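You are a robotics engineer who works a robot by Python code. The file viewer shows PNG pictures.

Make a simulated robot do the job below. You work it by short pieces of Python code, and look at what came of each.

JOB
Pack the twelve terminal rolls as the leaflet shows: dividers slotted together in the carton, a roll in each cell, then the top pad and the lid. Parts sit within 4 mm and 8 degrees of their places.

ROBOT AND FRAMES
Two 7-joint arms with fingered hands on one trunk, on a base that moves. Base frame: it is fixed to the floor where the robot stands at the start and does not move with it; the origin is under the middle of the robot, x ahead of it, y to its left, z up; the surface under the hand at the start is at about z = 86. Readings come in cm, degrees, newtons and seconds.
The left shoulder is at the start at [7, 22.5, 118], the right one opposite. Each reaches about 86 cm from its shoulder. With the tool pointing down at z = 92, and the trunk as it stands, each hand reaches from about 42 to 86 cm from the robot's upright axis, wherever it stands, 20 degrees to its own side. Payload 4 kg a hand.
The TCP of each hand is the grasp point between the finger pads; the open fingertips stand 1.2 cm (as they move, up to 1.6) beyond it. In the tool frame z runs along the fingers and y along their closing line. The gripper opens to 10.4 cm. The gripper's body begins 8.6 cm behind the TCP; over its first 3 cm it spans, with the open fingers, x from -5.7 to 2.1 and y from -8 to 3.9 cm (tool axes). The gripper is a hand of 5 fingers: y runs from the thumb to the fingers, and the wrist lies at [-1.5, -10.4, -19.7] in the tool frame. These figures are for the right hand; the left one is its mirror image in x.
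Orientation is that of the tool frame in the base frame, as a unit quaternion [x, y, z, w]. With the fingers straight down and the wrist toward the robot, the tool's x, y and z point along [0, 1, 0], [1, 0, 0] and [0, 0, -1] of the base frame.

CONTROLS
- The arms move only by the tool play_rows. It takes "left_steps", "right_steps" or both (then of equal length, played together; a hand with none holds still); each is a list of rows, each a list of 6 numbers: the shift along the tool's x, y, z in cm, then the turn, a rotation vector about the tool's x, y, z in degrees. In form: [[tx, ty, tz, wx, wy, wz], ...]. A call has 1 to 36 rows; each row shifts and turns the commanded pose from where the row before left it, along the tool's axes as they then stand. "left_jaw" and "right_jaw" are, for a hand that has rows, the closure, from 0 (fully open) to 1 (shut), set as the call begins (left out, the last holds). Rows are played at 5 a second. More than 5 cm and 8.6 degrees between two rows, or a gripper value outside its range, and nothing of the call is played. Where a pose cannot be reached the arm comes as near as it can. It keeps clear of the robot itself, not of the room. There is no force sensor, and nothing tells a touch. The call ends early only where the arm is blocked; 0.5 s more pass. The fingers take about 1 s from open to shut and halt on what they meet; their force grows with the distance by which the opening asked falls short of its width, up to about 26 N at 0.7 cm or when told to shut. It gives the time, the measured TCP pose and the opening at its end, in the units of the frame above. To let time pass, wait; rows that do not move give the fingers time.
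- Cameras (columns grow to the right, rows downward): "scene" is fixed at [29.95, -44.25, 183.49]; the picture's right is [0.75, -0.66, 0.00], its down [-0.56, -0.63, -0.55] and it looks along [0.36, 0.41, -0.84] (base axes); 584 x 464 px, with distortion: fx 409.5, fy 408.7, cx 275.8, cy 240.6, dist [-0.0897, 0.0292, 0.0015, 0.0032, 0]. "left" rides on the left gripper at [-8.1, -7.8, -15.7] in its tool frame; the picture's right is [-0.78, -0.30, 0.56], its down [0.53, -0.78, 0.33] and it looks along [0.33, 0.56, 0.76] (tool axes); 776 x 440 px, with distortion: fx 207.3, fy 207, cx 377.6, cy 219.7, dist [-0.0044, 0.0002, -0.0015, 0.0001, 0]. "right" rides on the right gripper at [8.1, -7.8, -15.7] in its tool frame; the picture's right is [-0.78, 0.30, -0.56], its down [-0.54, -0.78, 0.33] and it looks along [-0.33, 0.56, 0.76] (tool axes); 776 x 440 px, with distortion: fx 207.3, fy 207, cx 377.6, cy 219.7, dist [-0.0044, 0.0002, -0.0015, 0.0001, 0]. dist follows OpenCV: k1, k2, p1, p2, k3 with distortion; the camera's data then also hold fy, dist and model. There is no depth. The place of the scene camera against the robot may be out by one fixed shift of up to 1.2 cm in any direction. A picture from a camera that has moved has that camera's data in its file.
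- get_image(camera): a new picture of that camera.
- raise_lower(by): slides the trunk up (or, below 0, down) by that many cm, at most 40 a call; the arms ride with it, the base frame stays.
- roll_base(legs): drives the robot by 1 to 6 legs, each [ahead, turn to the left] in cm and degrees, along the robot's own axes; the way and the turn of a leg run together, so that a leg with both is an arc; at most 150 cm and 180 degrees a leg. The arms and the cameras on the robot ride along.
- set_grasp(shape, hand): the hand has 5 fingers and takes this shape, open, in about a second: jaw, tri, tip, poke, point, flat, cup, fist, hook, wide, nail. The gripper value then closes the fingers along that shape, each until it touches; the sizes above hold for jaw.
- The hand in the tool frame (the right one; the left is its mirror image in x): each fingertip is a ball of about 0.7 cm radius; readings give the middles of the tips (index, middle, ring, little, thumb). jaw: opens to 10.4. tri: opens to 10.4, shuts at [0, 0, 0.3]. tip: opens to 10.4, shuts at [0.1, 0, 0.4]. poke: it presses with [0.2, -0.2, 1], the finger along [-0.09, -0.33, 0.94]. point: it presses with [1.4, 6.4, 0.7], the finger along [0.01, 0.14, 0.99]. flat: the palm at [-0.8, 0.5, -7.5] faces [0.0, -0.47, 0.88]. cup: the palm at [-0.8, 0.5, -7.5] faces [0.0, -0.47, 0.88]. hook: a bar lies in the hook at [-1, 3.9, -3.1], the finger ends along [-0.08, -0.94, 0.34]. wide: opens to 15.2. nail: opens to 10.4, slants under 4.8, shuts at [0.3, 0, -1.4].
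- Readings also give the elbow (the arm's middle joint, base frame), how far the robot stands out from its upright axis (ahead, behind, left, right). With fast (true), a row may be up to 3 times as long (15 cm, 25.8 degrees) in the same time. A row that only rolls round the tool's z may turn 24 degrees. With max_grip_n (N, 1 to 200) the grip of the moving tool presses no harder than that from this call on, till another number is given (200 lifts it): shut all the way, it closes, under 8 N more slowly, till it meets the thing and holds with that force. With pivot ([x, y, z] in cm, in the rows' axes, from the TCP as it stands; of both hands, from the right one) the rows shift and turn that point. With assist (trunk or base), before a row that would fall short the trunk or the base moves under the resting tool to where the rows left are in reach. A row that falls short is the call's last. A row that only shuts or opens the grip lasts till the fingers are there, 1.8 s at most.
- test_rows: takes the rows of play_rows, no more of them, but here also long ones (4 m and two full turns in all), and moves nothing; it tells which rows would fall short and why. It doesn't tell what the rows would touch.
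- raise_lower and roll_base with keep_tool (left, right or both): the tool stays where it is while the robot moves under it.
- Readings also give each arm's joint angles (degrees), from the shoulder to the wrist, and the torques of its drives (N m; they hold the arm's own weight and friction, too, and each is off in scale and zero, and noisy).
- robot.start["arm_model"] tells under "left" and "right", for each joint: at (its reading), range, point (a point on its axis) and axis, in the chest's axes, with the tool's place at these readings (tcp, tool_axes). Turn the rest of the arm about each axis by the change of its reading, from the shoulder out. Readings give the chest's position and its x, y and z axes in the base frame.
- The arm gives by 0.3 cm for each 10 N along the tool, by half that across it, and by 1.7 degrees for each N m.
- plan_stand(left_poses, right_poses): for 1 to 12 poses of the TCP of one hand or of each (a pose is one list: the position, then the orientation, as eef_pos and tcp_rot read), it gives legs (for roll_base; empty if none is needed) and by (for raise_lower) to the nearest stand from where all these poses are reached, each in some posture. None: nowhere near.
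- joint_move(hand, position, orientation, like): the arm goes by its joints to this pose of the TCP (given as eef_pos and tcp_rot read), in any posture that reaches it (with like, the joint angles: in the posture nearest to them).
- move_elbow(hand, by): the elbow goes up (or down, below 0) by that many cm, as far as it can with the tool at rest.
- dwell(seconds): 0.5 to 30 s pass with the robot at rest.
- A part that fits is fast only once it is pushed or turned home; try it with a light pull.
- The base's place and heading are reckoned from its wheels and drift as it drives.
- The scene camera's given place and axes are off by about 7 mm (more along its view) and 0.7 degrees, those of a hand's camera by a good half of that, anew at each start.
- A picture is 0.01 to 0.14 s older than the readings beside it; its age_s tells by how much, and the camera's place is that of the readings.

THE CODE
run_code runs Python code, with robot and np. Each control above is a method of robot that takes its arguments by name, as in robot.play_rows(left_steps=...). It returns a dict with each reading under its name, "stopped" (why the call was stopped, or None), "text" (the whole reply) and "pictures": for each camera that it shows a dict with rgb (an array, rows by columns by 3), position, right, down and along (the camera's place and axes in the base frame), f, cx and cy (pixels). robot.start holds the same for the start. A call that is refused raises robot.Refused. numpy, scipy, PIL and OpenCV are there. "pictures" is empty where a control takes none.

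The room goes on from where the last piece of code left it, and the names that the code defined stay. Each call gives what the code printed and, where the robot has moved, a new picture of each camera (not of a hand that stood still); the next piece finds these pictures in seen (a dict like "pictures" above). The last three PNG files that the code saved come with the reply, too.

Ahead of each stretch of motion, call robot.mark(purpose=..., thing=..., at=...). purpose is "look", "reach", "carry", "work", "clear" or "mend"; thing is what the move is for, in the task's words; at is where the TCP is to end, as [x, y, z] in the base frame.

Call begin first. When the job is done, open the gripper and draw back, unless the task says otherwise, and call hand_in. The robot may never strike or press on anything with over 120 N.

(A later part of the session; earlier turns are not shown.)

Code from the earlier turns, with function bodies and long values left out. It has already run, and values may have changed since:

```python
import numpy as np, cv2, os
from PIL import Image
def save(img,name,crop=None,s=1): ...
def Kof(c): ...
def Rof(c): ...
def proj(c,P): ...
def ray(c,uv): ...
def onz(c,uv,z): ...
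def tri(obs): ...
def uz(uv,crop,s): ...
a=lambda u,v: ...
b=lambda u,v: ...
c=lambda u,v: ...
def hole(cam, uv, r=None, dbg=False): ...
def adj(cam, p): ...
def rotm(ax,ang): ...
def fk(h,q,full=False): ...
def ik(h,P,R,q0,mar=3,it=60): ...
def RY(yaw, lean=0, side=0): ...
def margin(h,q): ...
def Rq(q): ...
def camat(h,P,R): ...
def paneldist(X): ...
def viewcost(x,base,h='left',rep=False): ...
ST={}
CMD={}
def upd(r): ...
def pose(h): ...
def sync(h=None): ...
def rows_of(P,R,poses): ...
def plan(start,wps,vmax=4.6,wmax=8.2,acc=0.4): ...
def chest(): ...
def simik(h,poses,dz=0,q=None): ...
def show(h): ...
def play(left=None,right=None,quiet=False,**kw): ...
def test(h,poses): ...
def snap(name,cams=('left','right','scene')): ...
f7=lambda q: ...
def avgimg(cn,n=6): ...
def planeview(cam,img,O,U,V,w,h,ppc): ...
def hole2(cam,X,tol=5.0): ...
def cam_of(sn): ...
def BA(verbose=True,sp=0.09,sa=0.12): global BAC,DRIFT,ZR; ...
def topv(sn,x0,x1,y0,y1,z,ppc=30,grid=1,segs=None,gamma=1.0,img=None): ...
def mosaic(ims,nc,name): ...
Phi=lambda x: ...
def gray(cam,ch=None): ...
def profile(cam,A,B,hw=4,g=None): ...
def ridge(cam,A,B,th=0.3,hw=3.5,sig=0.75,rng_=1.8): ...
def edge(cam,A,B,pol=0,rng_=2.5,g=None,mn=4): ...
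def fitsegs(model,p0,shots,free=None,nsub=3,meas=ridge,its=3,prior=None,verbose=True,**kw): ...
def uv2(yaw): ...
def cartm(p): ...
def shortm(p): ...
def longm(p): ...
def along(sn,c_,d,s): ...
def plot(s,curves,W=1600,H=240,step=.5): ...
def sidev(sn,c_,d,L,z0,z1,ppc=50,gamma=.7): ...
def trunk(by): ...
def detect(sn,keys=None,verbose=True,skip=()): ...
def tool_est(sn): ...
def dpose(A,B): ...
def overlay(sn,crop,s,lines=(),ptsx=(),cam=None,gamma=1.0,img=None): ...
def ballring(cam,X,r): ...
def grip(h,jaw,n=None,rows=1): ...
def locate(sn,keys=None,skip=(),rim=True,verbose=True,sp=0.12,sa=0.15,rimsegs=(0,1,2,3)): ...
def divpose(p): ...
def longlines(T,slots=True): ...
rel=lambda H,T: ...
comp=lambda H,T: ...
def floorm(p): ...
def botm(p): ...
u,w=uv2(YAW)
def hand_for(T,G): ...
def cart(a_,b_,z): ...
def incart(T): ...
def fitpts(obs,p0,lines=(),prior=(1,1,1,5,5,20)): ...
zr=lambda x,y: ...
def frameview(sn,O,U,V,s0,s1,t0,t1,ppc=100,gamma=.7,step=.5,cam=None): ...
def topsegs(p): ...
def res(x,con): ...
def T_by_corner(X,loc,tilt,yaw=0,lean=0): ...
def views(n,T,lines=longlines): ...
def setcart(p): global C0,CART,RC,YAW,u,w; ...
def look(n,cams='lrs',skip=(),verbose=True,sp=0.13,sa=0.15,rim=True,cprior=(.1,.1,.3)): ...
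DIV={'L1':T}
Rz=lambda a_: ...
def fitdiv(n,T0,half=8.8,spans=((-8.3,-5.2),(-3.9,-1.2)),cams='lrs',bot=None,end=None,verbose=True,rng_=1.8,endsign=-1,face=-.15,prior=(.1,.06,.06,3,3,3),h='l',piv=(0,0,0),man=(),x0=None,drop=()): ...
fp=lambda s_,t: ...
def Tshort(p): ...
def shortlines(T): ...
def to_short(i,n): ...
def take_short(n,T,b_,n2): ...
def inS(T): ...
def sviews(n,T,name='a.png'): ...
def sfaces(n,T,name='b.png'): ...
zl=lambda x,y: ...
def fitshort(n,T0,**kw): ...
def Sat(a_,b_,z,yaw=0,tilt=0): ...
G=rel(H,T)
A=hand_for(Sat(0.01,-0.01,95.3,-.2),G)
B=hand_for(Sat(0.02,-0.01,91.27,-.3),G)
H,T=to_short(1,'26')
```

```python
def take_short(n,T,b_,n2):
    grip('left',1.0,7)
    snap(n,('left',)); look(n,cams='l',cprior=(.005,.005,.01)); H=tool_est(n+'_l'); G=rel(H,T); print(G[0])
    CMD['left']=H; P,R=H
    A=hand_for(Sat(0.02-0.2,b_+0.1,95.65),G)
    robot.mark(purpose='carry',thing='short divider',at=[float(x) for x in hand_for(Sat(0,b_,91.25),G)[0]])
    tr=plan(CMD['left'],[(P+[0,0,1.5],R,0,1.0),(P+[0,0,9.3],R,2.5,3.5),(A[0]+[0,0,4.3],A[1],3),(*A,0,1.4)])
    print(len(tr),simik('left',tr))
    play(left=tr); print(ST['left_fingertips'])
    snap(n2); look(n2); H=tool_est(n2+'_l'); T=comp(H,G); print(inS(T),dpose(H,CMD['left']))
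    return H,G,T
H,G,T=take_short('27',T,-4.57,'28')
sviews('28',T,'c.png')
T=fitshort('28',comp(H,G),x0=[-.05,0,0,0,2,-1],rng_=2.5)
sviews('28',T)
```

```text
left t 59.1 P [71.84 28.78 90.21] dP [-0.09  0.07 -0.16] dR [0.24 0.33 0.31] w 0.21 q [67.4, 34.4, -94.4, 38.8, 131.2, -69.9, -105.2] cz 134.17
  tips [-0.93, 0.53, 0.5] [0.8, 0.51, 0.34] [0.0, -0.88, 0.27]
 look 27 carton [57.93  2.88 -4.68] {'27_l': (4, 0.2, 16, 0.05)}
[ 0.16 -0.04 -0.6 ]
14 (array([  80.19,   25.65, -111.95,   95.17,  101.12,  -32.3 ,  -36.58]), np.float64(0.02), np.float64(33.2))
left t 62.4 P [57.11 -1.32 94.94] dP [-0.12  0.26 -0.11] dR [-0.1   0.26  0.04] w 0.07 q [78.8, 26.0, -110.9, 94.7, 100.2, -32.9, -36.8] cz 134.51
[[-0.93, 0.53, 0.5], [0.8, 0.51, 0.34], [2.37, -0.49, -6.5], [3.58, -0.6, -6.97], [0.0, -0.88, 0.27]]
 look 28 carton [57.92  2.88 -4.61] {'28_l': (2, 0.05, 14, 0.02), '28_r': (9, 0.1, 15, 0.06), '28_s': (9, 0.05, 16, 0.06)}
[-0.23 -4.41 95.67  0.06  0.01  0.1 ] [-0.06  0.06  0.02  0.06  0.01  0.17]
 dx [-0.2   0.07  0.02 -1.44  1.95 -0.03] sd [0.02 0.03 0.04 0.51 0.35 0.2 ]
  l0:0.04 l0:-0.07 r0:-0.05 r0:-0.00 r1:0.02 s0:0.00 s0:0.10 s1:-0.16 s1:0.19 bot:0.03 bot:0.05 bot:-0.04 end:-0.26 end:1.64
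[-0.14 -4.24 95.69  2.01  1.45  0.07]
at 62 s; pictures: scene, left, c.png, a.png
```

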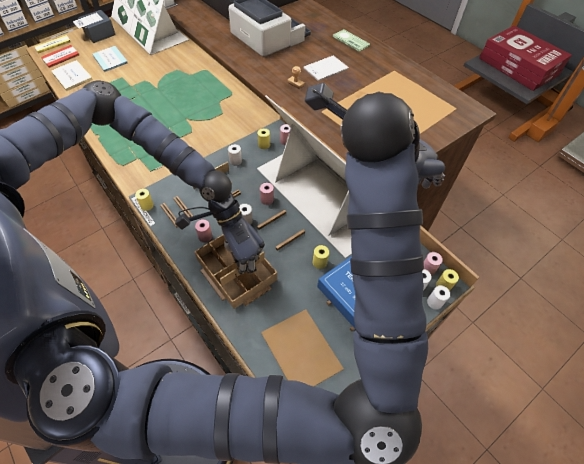

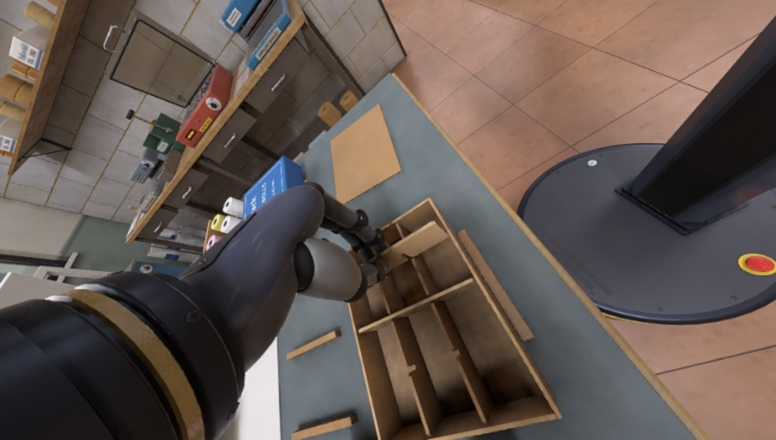

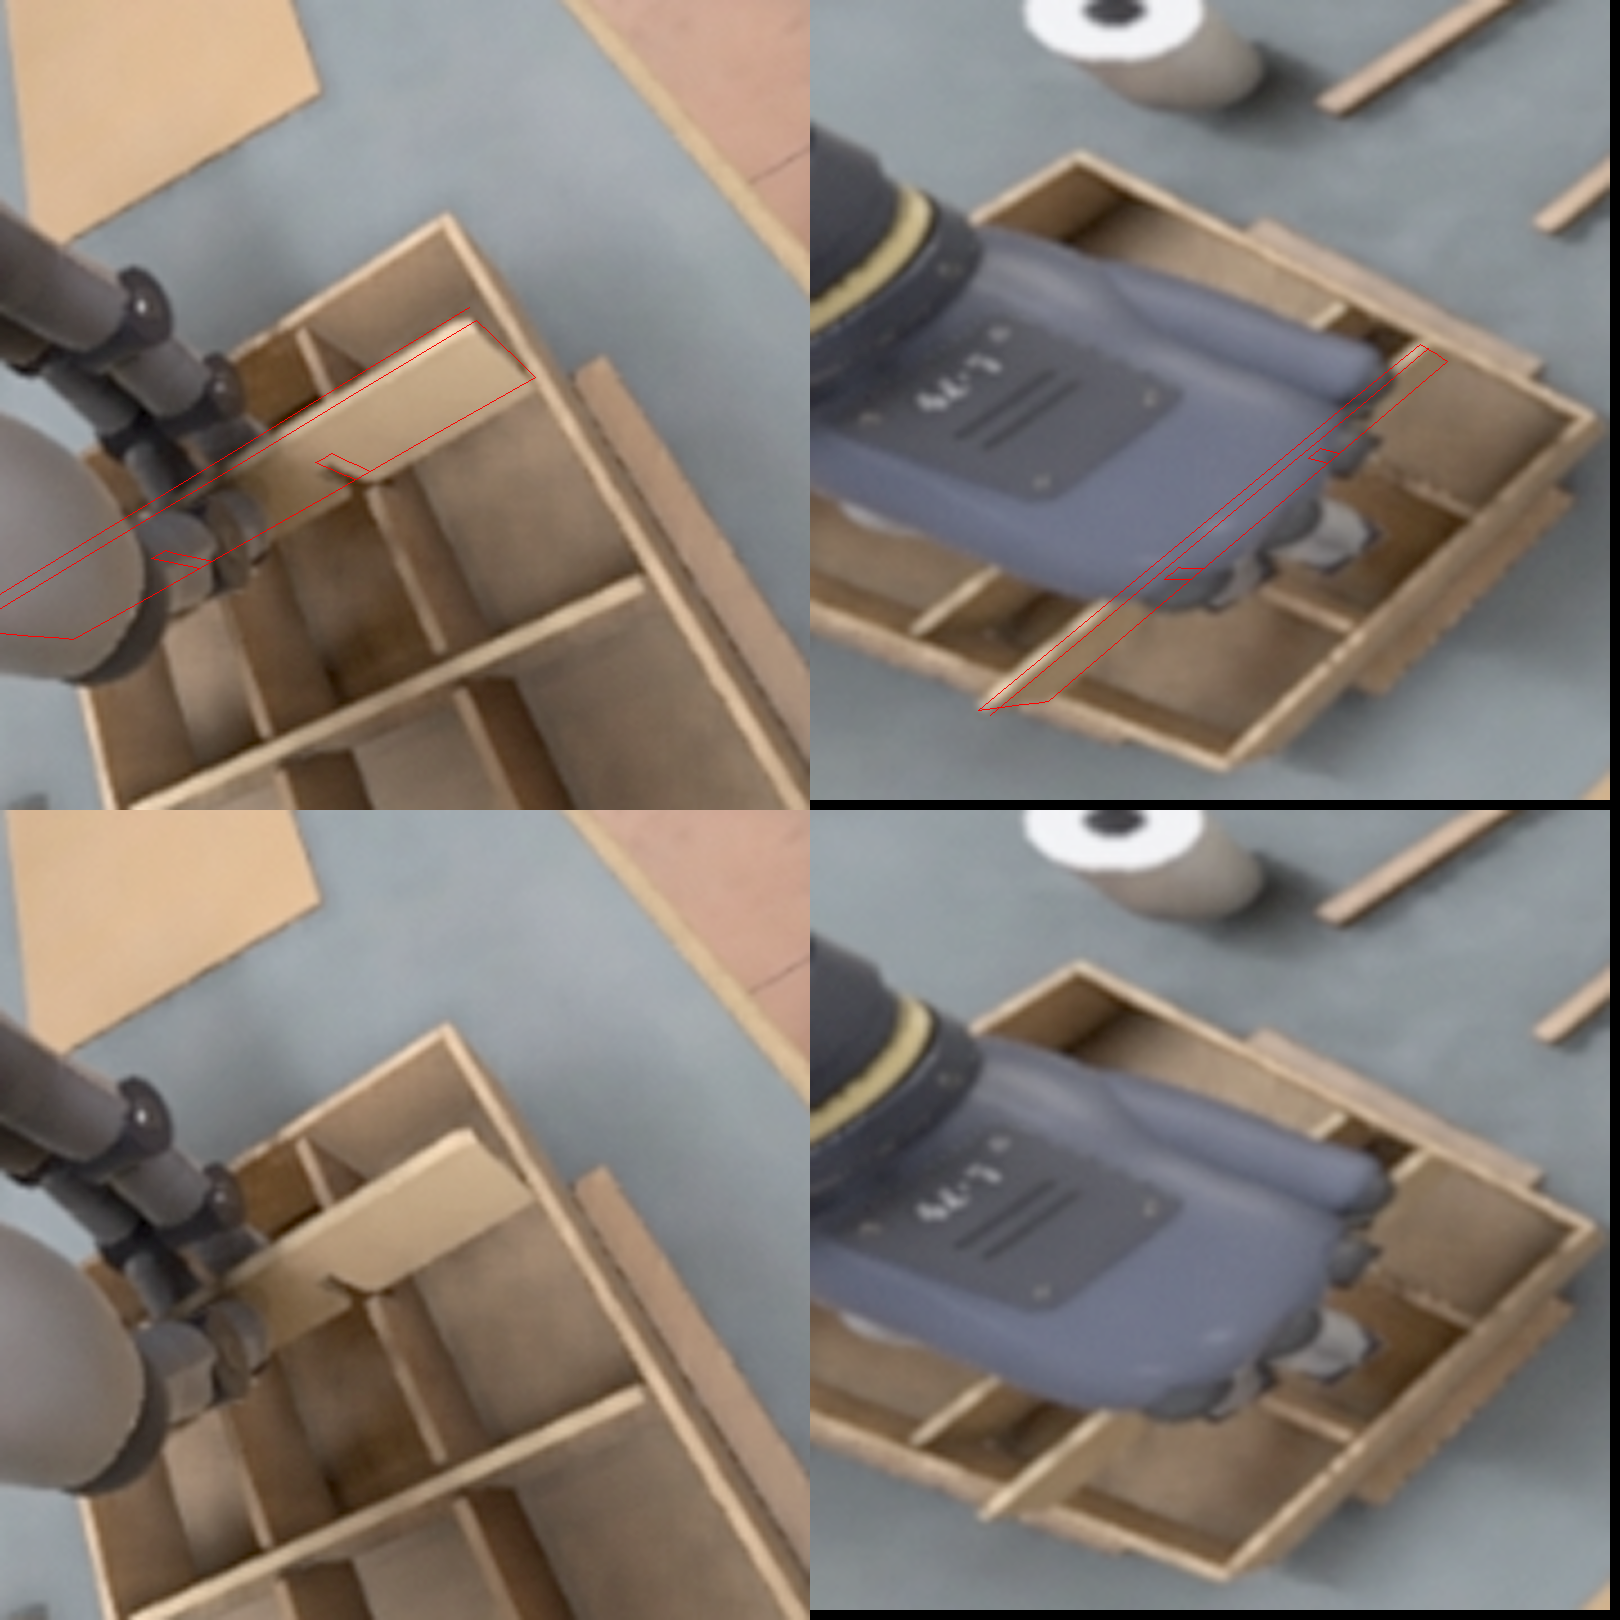

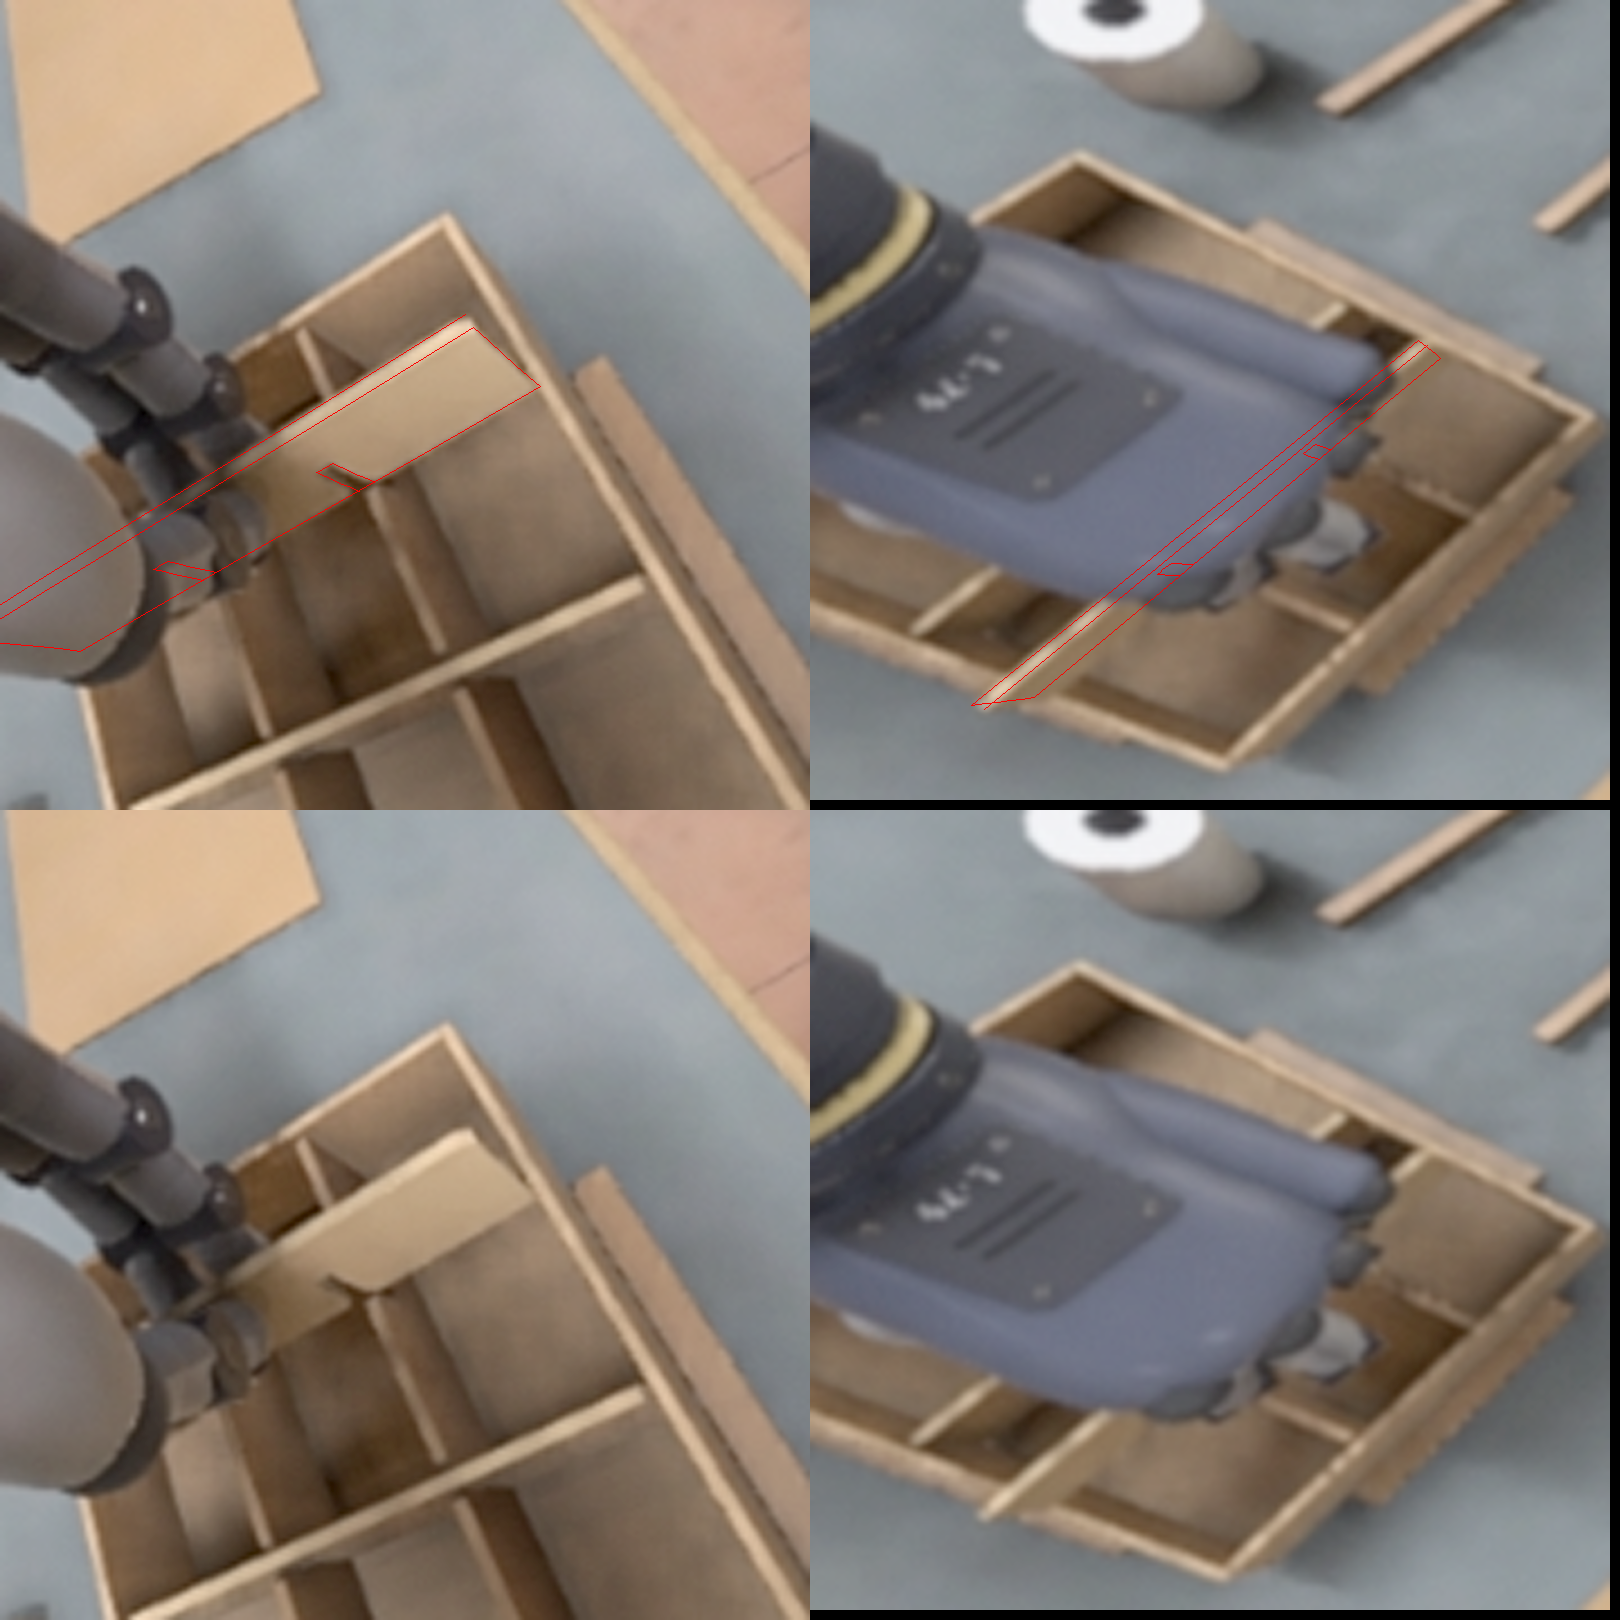

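```python
man=[('28_l',[-.15,-6.56,0],zl(475,1138)),('28_l',[-.15,-2.25,-1.85],zl(326,1278))]
T=fitshort('28',comp(H,G),x0=[-.2,0,0,0,2,0],end=None,man=man,prior=(.2,.06,.06,1.5,8,5))
Image.fromarray(frameview('28_l',T[0]-T[1][:,0]*.15,T[1][:,1],T[1][:,2],-7.5,2,-5,1,150)).save('a.png')
ims=[frameview(sn,cart(a_,0,91.26),-w,u,-9.6,9.6,-.9,.9,88) for sn in ['26_r','28_l'] for a_ in(2.27,-2.26)]
mosaic(ims,1,'b.png')
```

```text
dx [-0.2   0.05  0.03 -1.2   1.98 -0.09] sd [0.02 0.02 0.04 0.42 0.34 0.18]
  l0:-0.01 l0:-0.06 r0:-0.06 r0:0.04 r1:0.02 s0:-0.01 s0:0.14 s1:-0.17 s1:0.13 bot:-0.02 bot:0.04 bot:0.02 m:0.03 m:-0.29 m:-0.00 m:0.05
[-0.17 -4.25 95.7   2.04  1.21  0.01]
at 62 s; pictures: a.png, b.png
```

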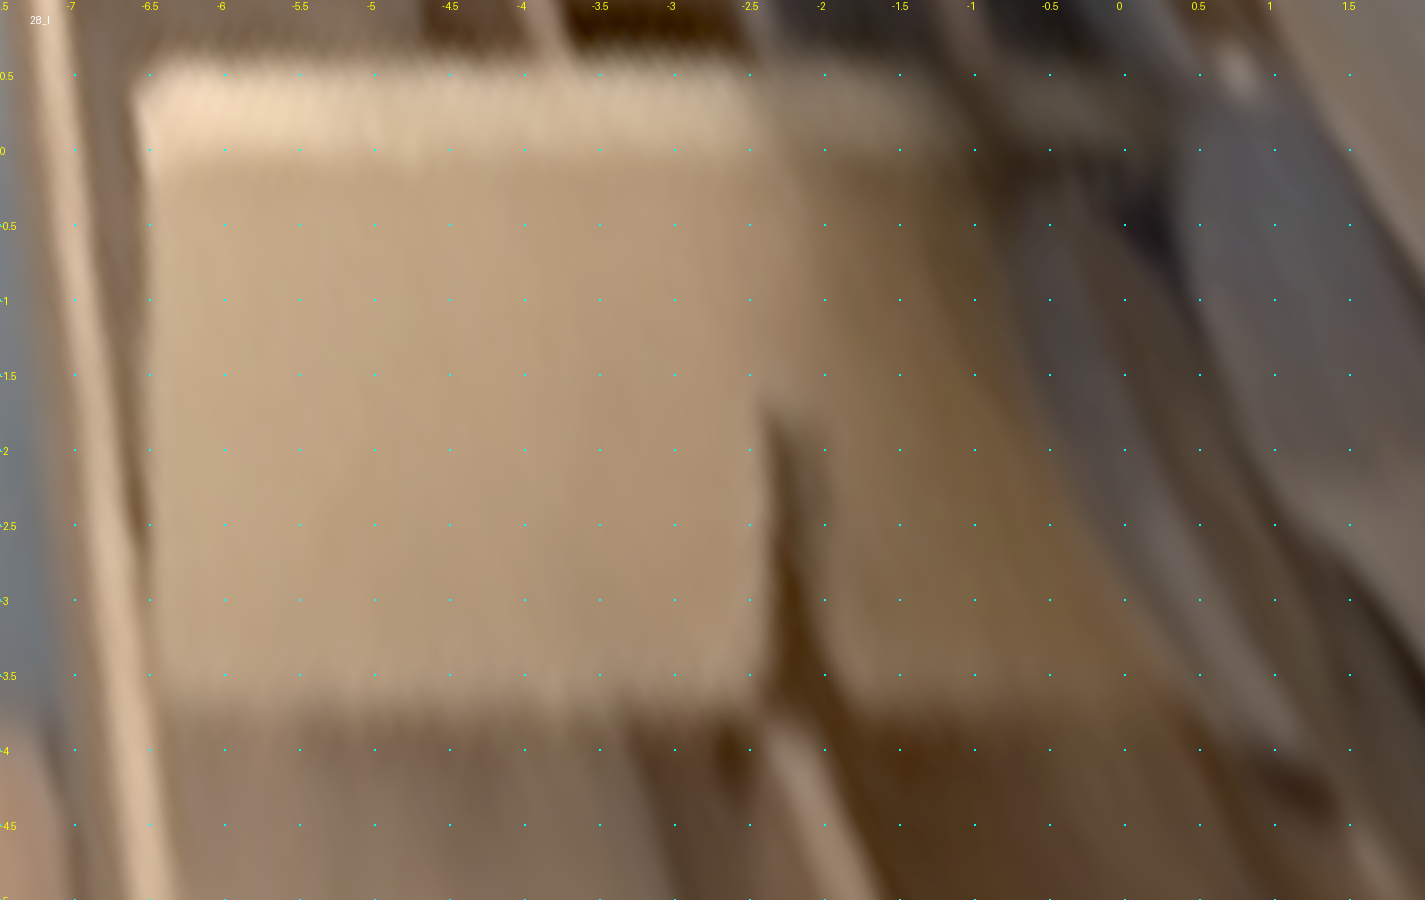

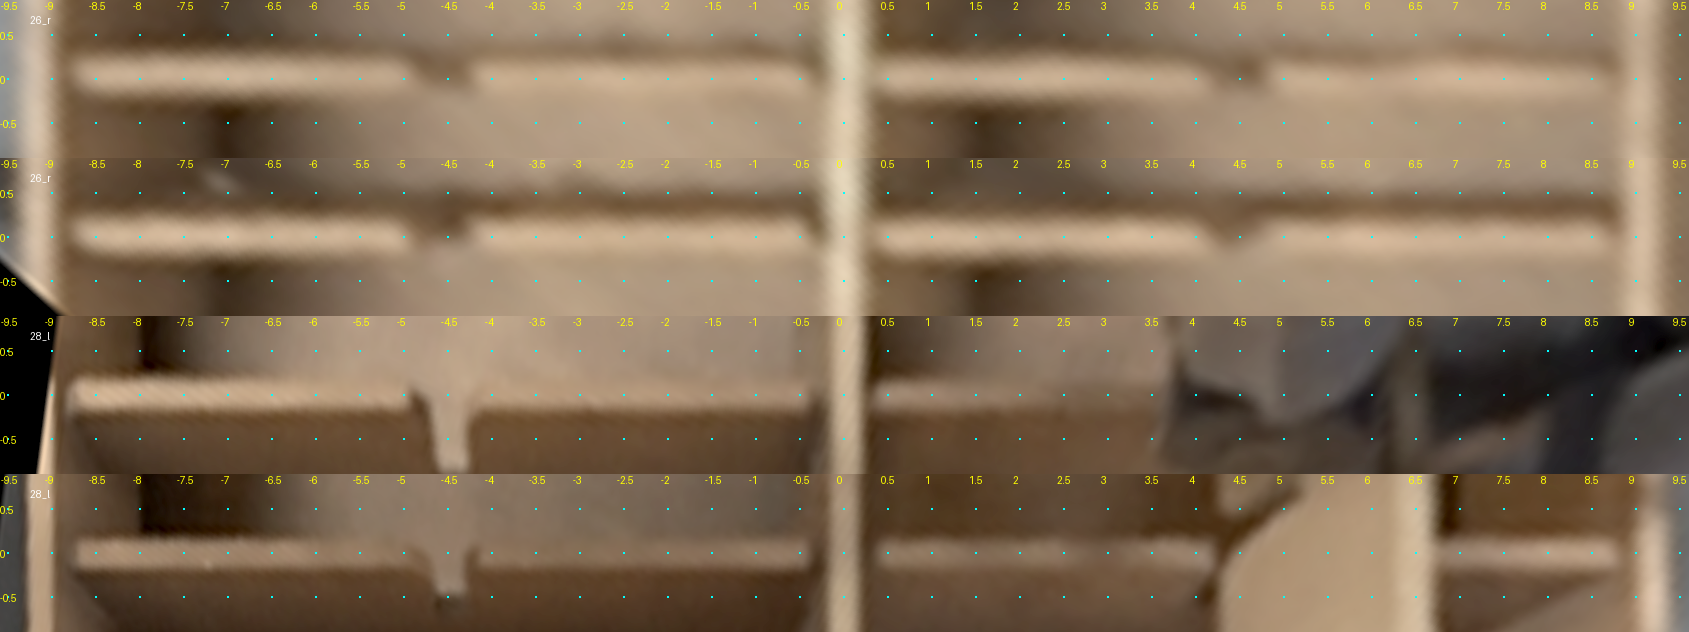

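```python
T=(T[0]+T[1][:,1]*0.04,T[1])
G=rel(H,T); CMD['left']=H
A=hand_for(Sat(0.0,-4.54,95.33),G)
play(left=plan(CMD['left'],[(*A,0,0.6)]))
snap('29'); look('29'); H=tool_est('29_l'); T=comp(H,G); print(inS(T),dpose(H,CMD['left']))
T=fitshort('29',T,end=[(-.3,-1.3)],prior=(.1,.03,.03,1,3,3))
Image.fromarray(frameview('29_l',T[0]-T[1][:,0]*.15,T[1][:,1],T[1][:,2],-7.5,2,-5,1,110)).save('a.png')
```

```text
left t 63.3 P [57.46 -1.82 94.41] dP [ 0.18  0.02 -0.29] dR [-0.25  0.24  0.22] w 0.07 q [77.1, 26.6, -110.0, 94.4, 100.1, -30.9, -38.9] cz 134.5
 look 29 carton [57.92  2.88 -4.64] {'29_l': (0, 0, 10, 0.03), '29_r': (9, 0.09, 15, 0.06), '29_s': (10, 0.05, 15, 0.09)}
[ 0.08 -4.55 95.34 -0.19  0.12  0.  ] [ 0.07 -0.02  0.01 -0.18  0.13 -0.03]
 dx [ 0.03  0.01 -0.01  0.65  0.37  0.04] sd [0.02 0.02 0.03 0.38 0.34 0.2 ]
  l0:0.01 l0:0.02 r0:0.02 r0:-0.03 r1:-0.18 s0:-0.14 s0:0.01 s1:0.51 s1:0.01 bot:-0.10 bot:-0.00 bot:0.10 end:-0.06
[ 0.08 -4.58 95.34  0.18 -0.53  0.05]
at 63 s; pictures: scene, left, a.png
```

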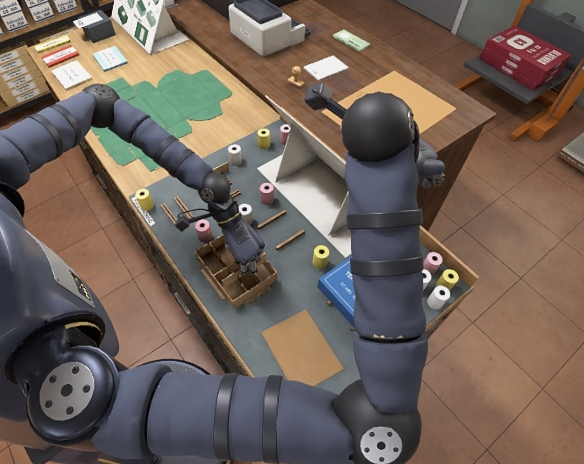

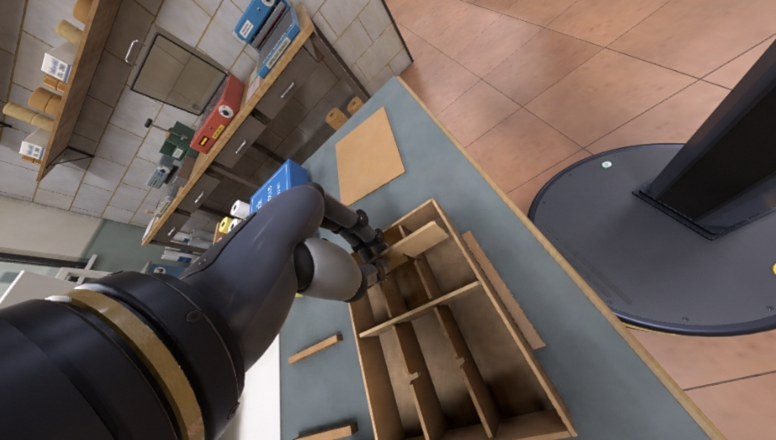

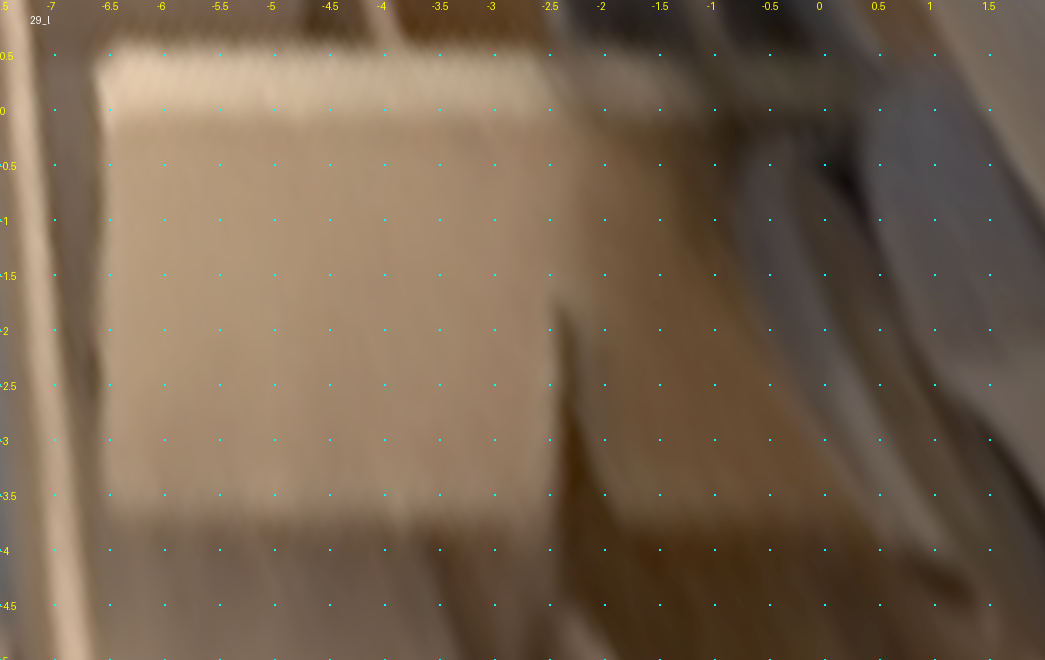

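```python
def endcheck(n,T):
    s=np.arange(-7.6,7.6,.02)
    return plot(s,[(sn,along(sn,T[0],T[1][:,1],s)) for sn in [n+'_r',n+'_s',n+'_l']],H=300)
mosaic([endcheck('29',T),endcheck('24',comp(tool_est('24_l'),rel(tool_est('25_l'),DIV['S0']))),frameview('29_r',T[0],T[1][:,1],-T[1][:,0],-7.6,7.6,-1.5,1.5,105)],1,'a.png')
```

```text
at 63 s; pictures: a.png
```

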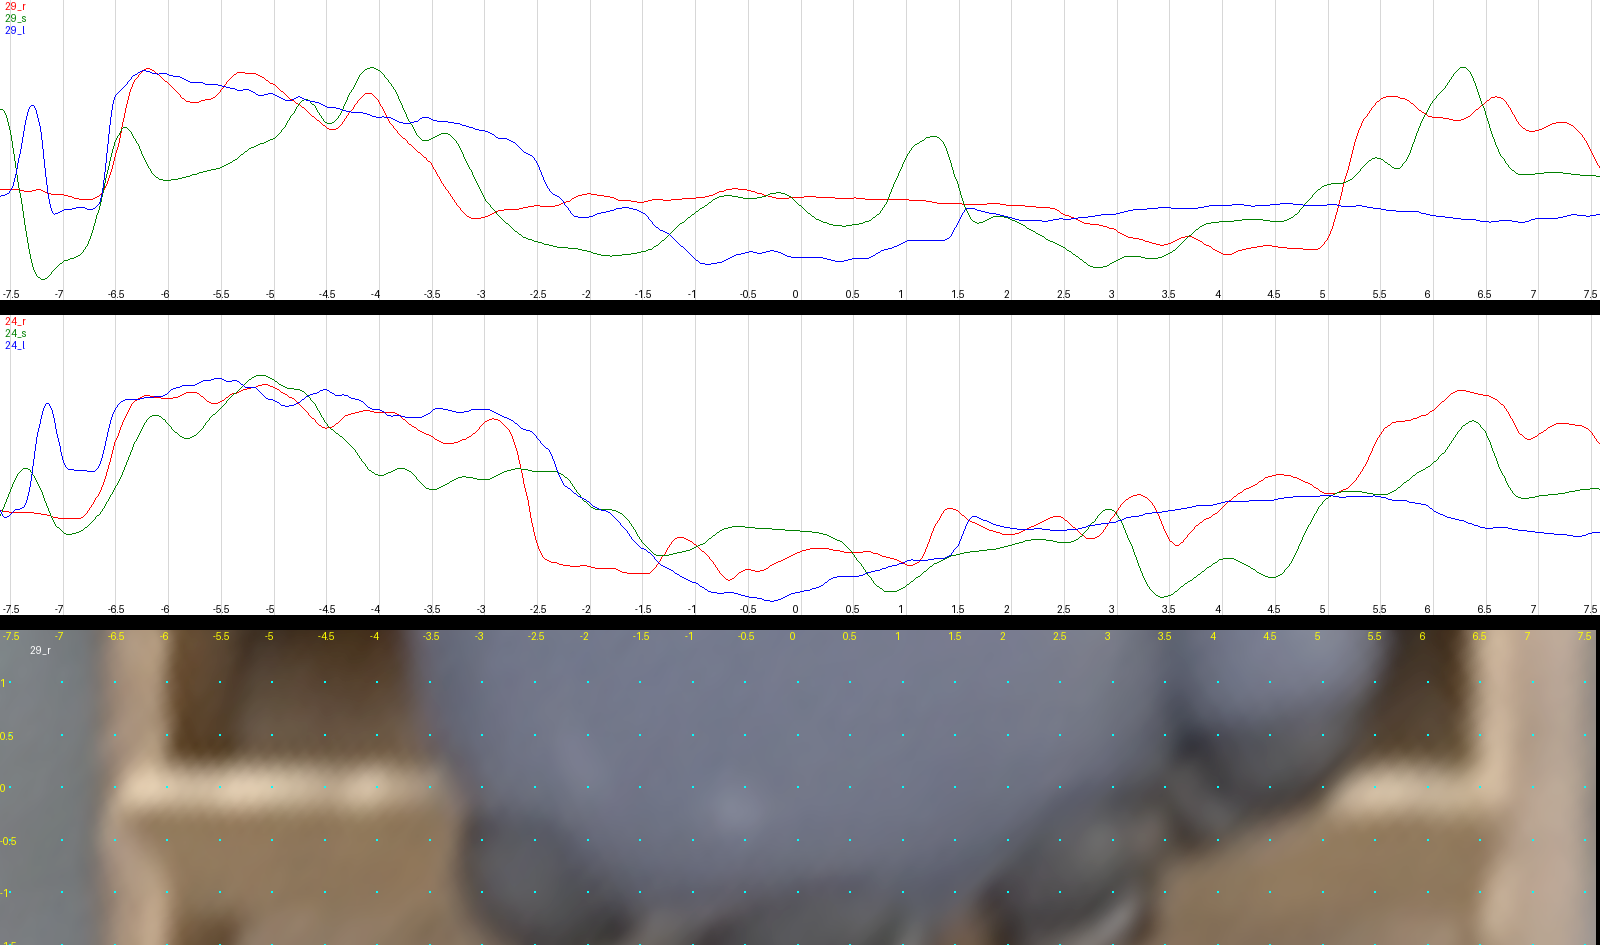

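```python
G=rel(H,T); CMD['left']=H
A=hand_for(Sat(-0.02,-4.54,95.25),G); B=hand_for(Sat(-0.02,-4.54,94.45),G)
play(left=plan(CMD['left'],[(*A,0.05,0.2),(*B,0,0.28)]))
snap('30'); look('30'); H=tool_est('30_l'); T=comp(H,G); print(inS(T),dpose(H,CMD['left']))
T2=fitshort('30',T,bot=[(-6.1,-4.6),(-4.6,-3.0)],end=[(-.3,-1.3)],prior=(.15,.06,.3,3,5,3)); sviews('30',T2)
```

```text
left t 64.8 P [57.19 -1.7  93.68] dP [-0.07  0.11 -0.15] dR [-0.27 -0.31  0.18] w 0.07 q [75.6, 26.8, -109.6, 93.6, 100.6, -30.7, -40.6] cz 134.5
 look 30 carton [57.95  2.88 -4.56] {'30_l': (1, 0.01, 10, 0.03), '30_r': (9, 0.07, 13, 0.06), '30_s': (10, 0.05, 16, 0.05)}
[-0.05 -4.41 94.5  -0.24 -0.27  0.  ] [ 0.02  0.13  0.05 -0.27 -0.25  0.09]
 dx [ 0.02  0.01  0.01  0.27 -0.07 -0.12] sd [0.03 0.02 0.07 0.77 0.39 0.31]
  l0:-0.03 l0:0.05 r0:0.00 r0:-0.05 r1:-0.09 s0:0.05 s0:0.00 s1:0.04 s1:0.09 bot:-0.06 bot:0.06 end:-0.01
[-0.05 -4.43 94.51 -0.32 -0.53 -0.12]
at 65 s; pictures: scene, left, a.png
```

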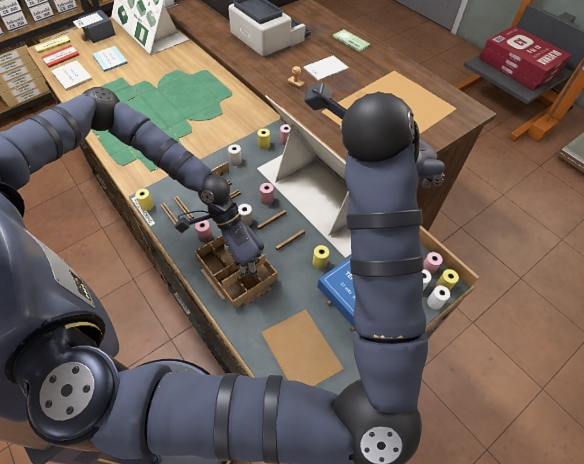

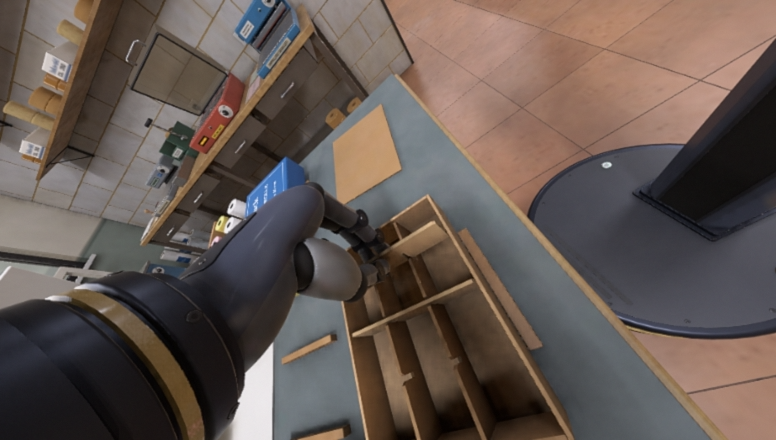

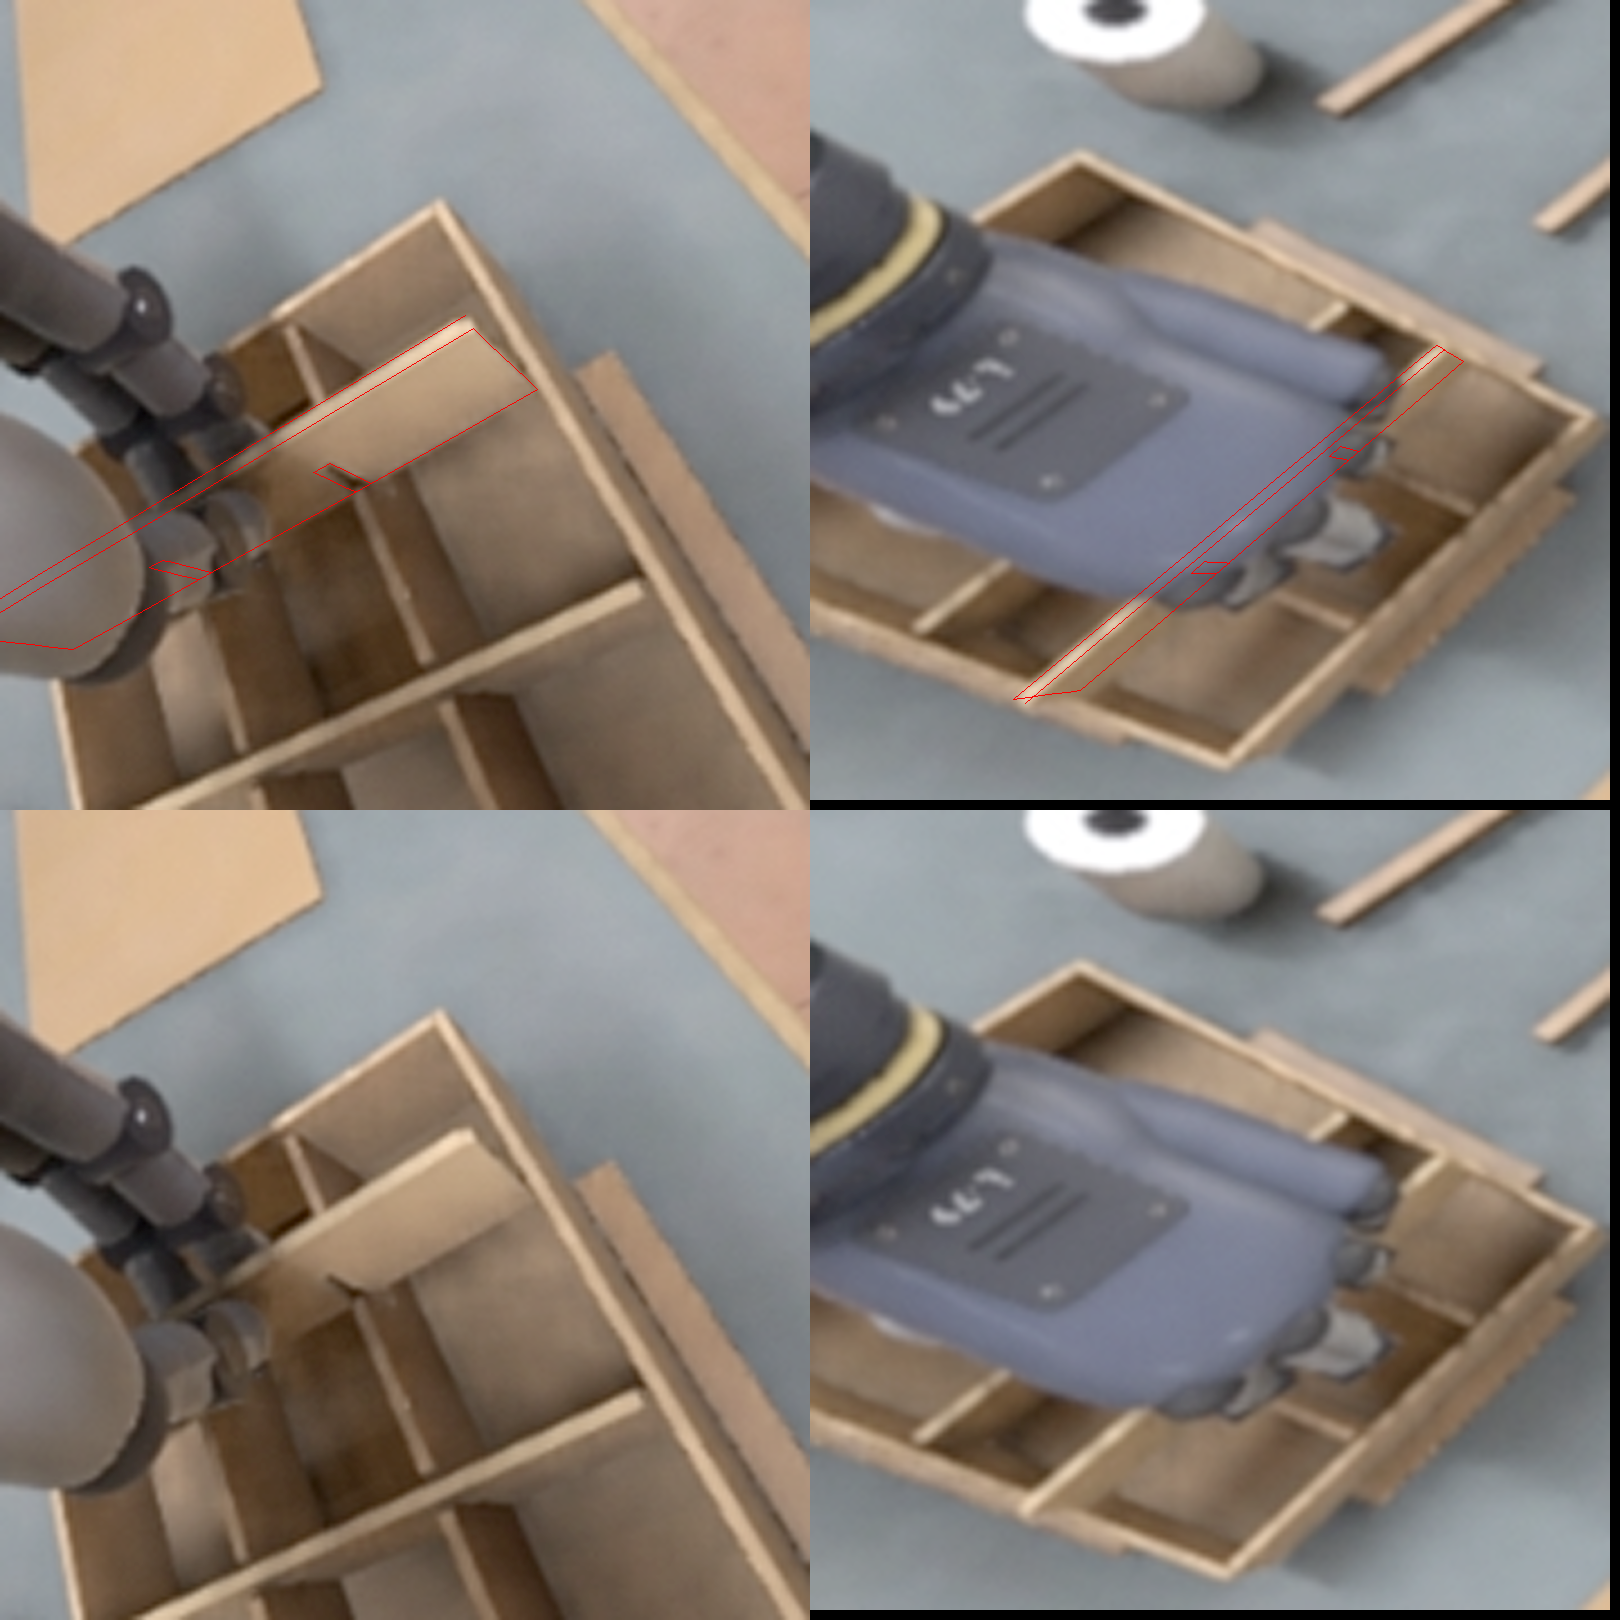

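```python
G=rel(H,T2); CMD['left']=H
A=hand_for(Sat(-0.02,-4.52,93.8),G); B=hand_for(Sat(-0.02,-4.52,91.27),G)
play(left=plan(CMD['left'],[(*A,0.2,0.35),(*B,0,0.5)])); print(ST['left_fingertips'],ST['left_joint torques'])
snap('31'); look('31'); H=tool_est('31_l'); T=comp(H,G); print(inS(T),dpose(H,CMD['left']))
T=fitshort('31',T,bot=[(-6.1,-4.6)],end=None,prior=(.15,.06,.3,3,5,3)); sviews('31',T)
```

```text
left t 66.8 P [57.35 -1.8  90.61] dP [ 0.06 -0.03 -0.03] dR [ 0.25  0.44 -0.05] w 0.09 q [72.7, 24.6, -110.4, 88.9, 102.7, -30.0, -44.5] cz 134.25
[[-0.93, 0.53, 0.5], [0.9, 0.43, 0.44], [2.55, -0.42, -6.71], [3.7, -0.56, -7.13], [0.0, -0.88, 0.27]] [15.12, 0.83, 6.2, 1.24, -0.06, 0.93, -0.03]
 look 31 carton [57.95  2.88 -4.63] {'31_l': (2, 0.08, 9, 0.02), '31_r': (9, 0.09, 14, 0.07), '31_s': (9, 0.06, 16, 0.1)}
[-0.01 -4.6  91.39  0.33  0.23 -0.07] [-0.01 -0.08  0.12  0.35  0.21 -0.15]
 dx [-0.04  0.   -0.04  0.68  0.05  0.02] sd [0.03 0.06 0.07 0.86 0.52 0.32]
  l0:0.01 l0:0.01 r0:-0.06 r0:-0.06 r1:0.00 s0:0.09 s0:0.09 s1:-0.10 s1:0.10 bot:0.00
[-0.02 -4.57 91.35  0.38 -0.45 -0.06]
at 67 s; pictures: scene, left, a.png
```

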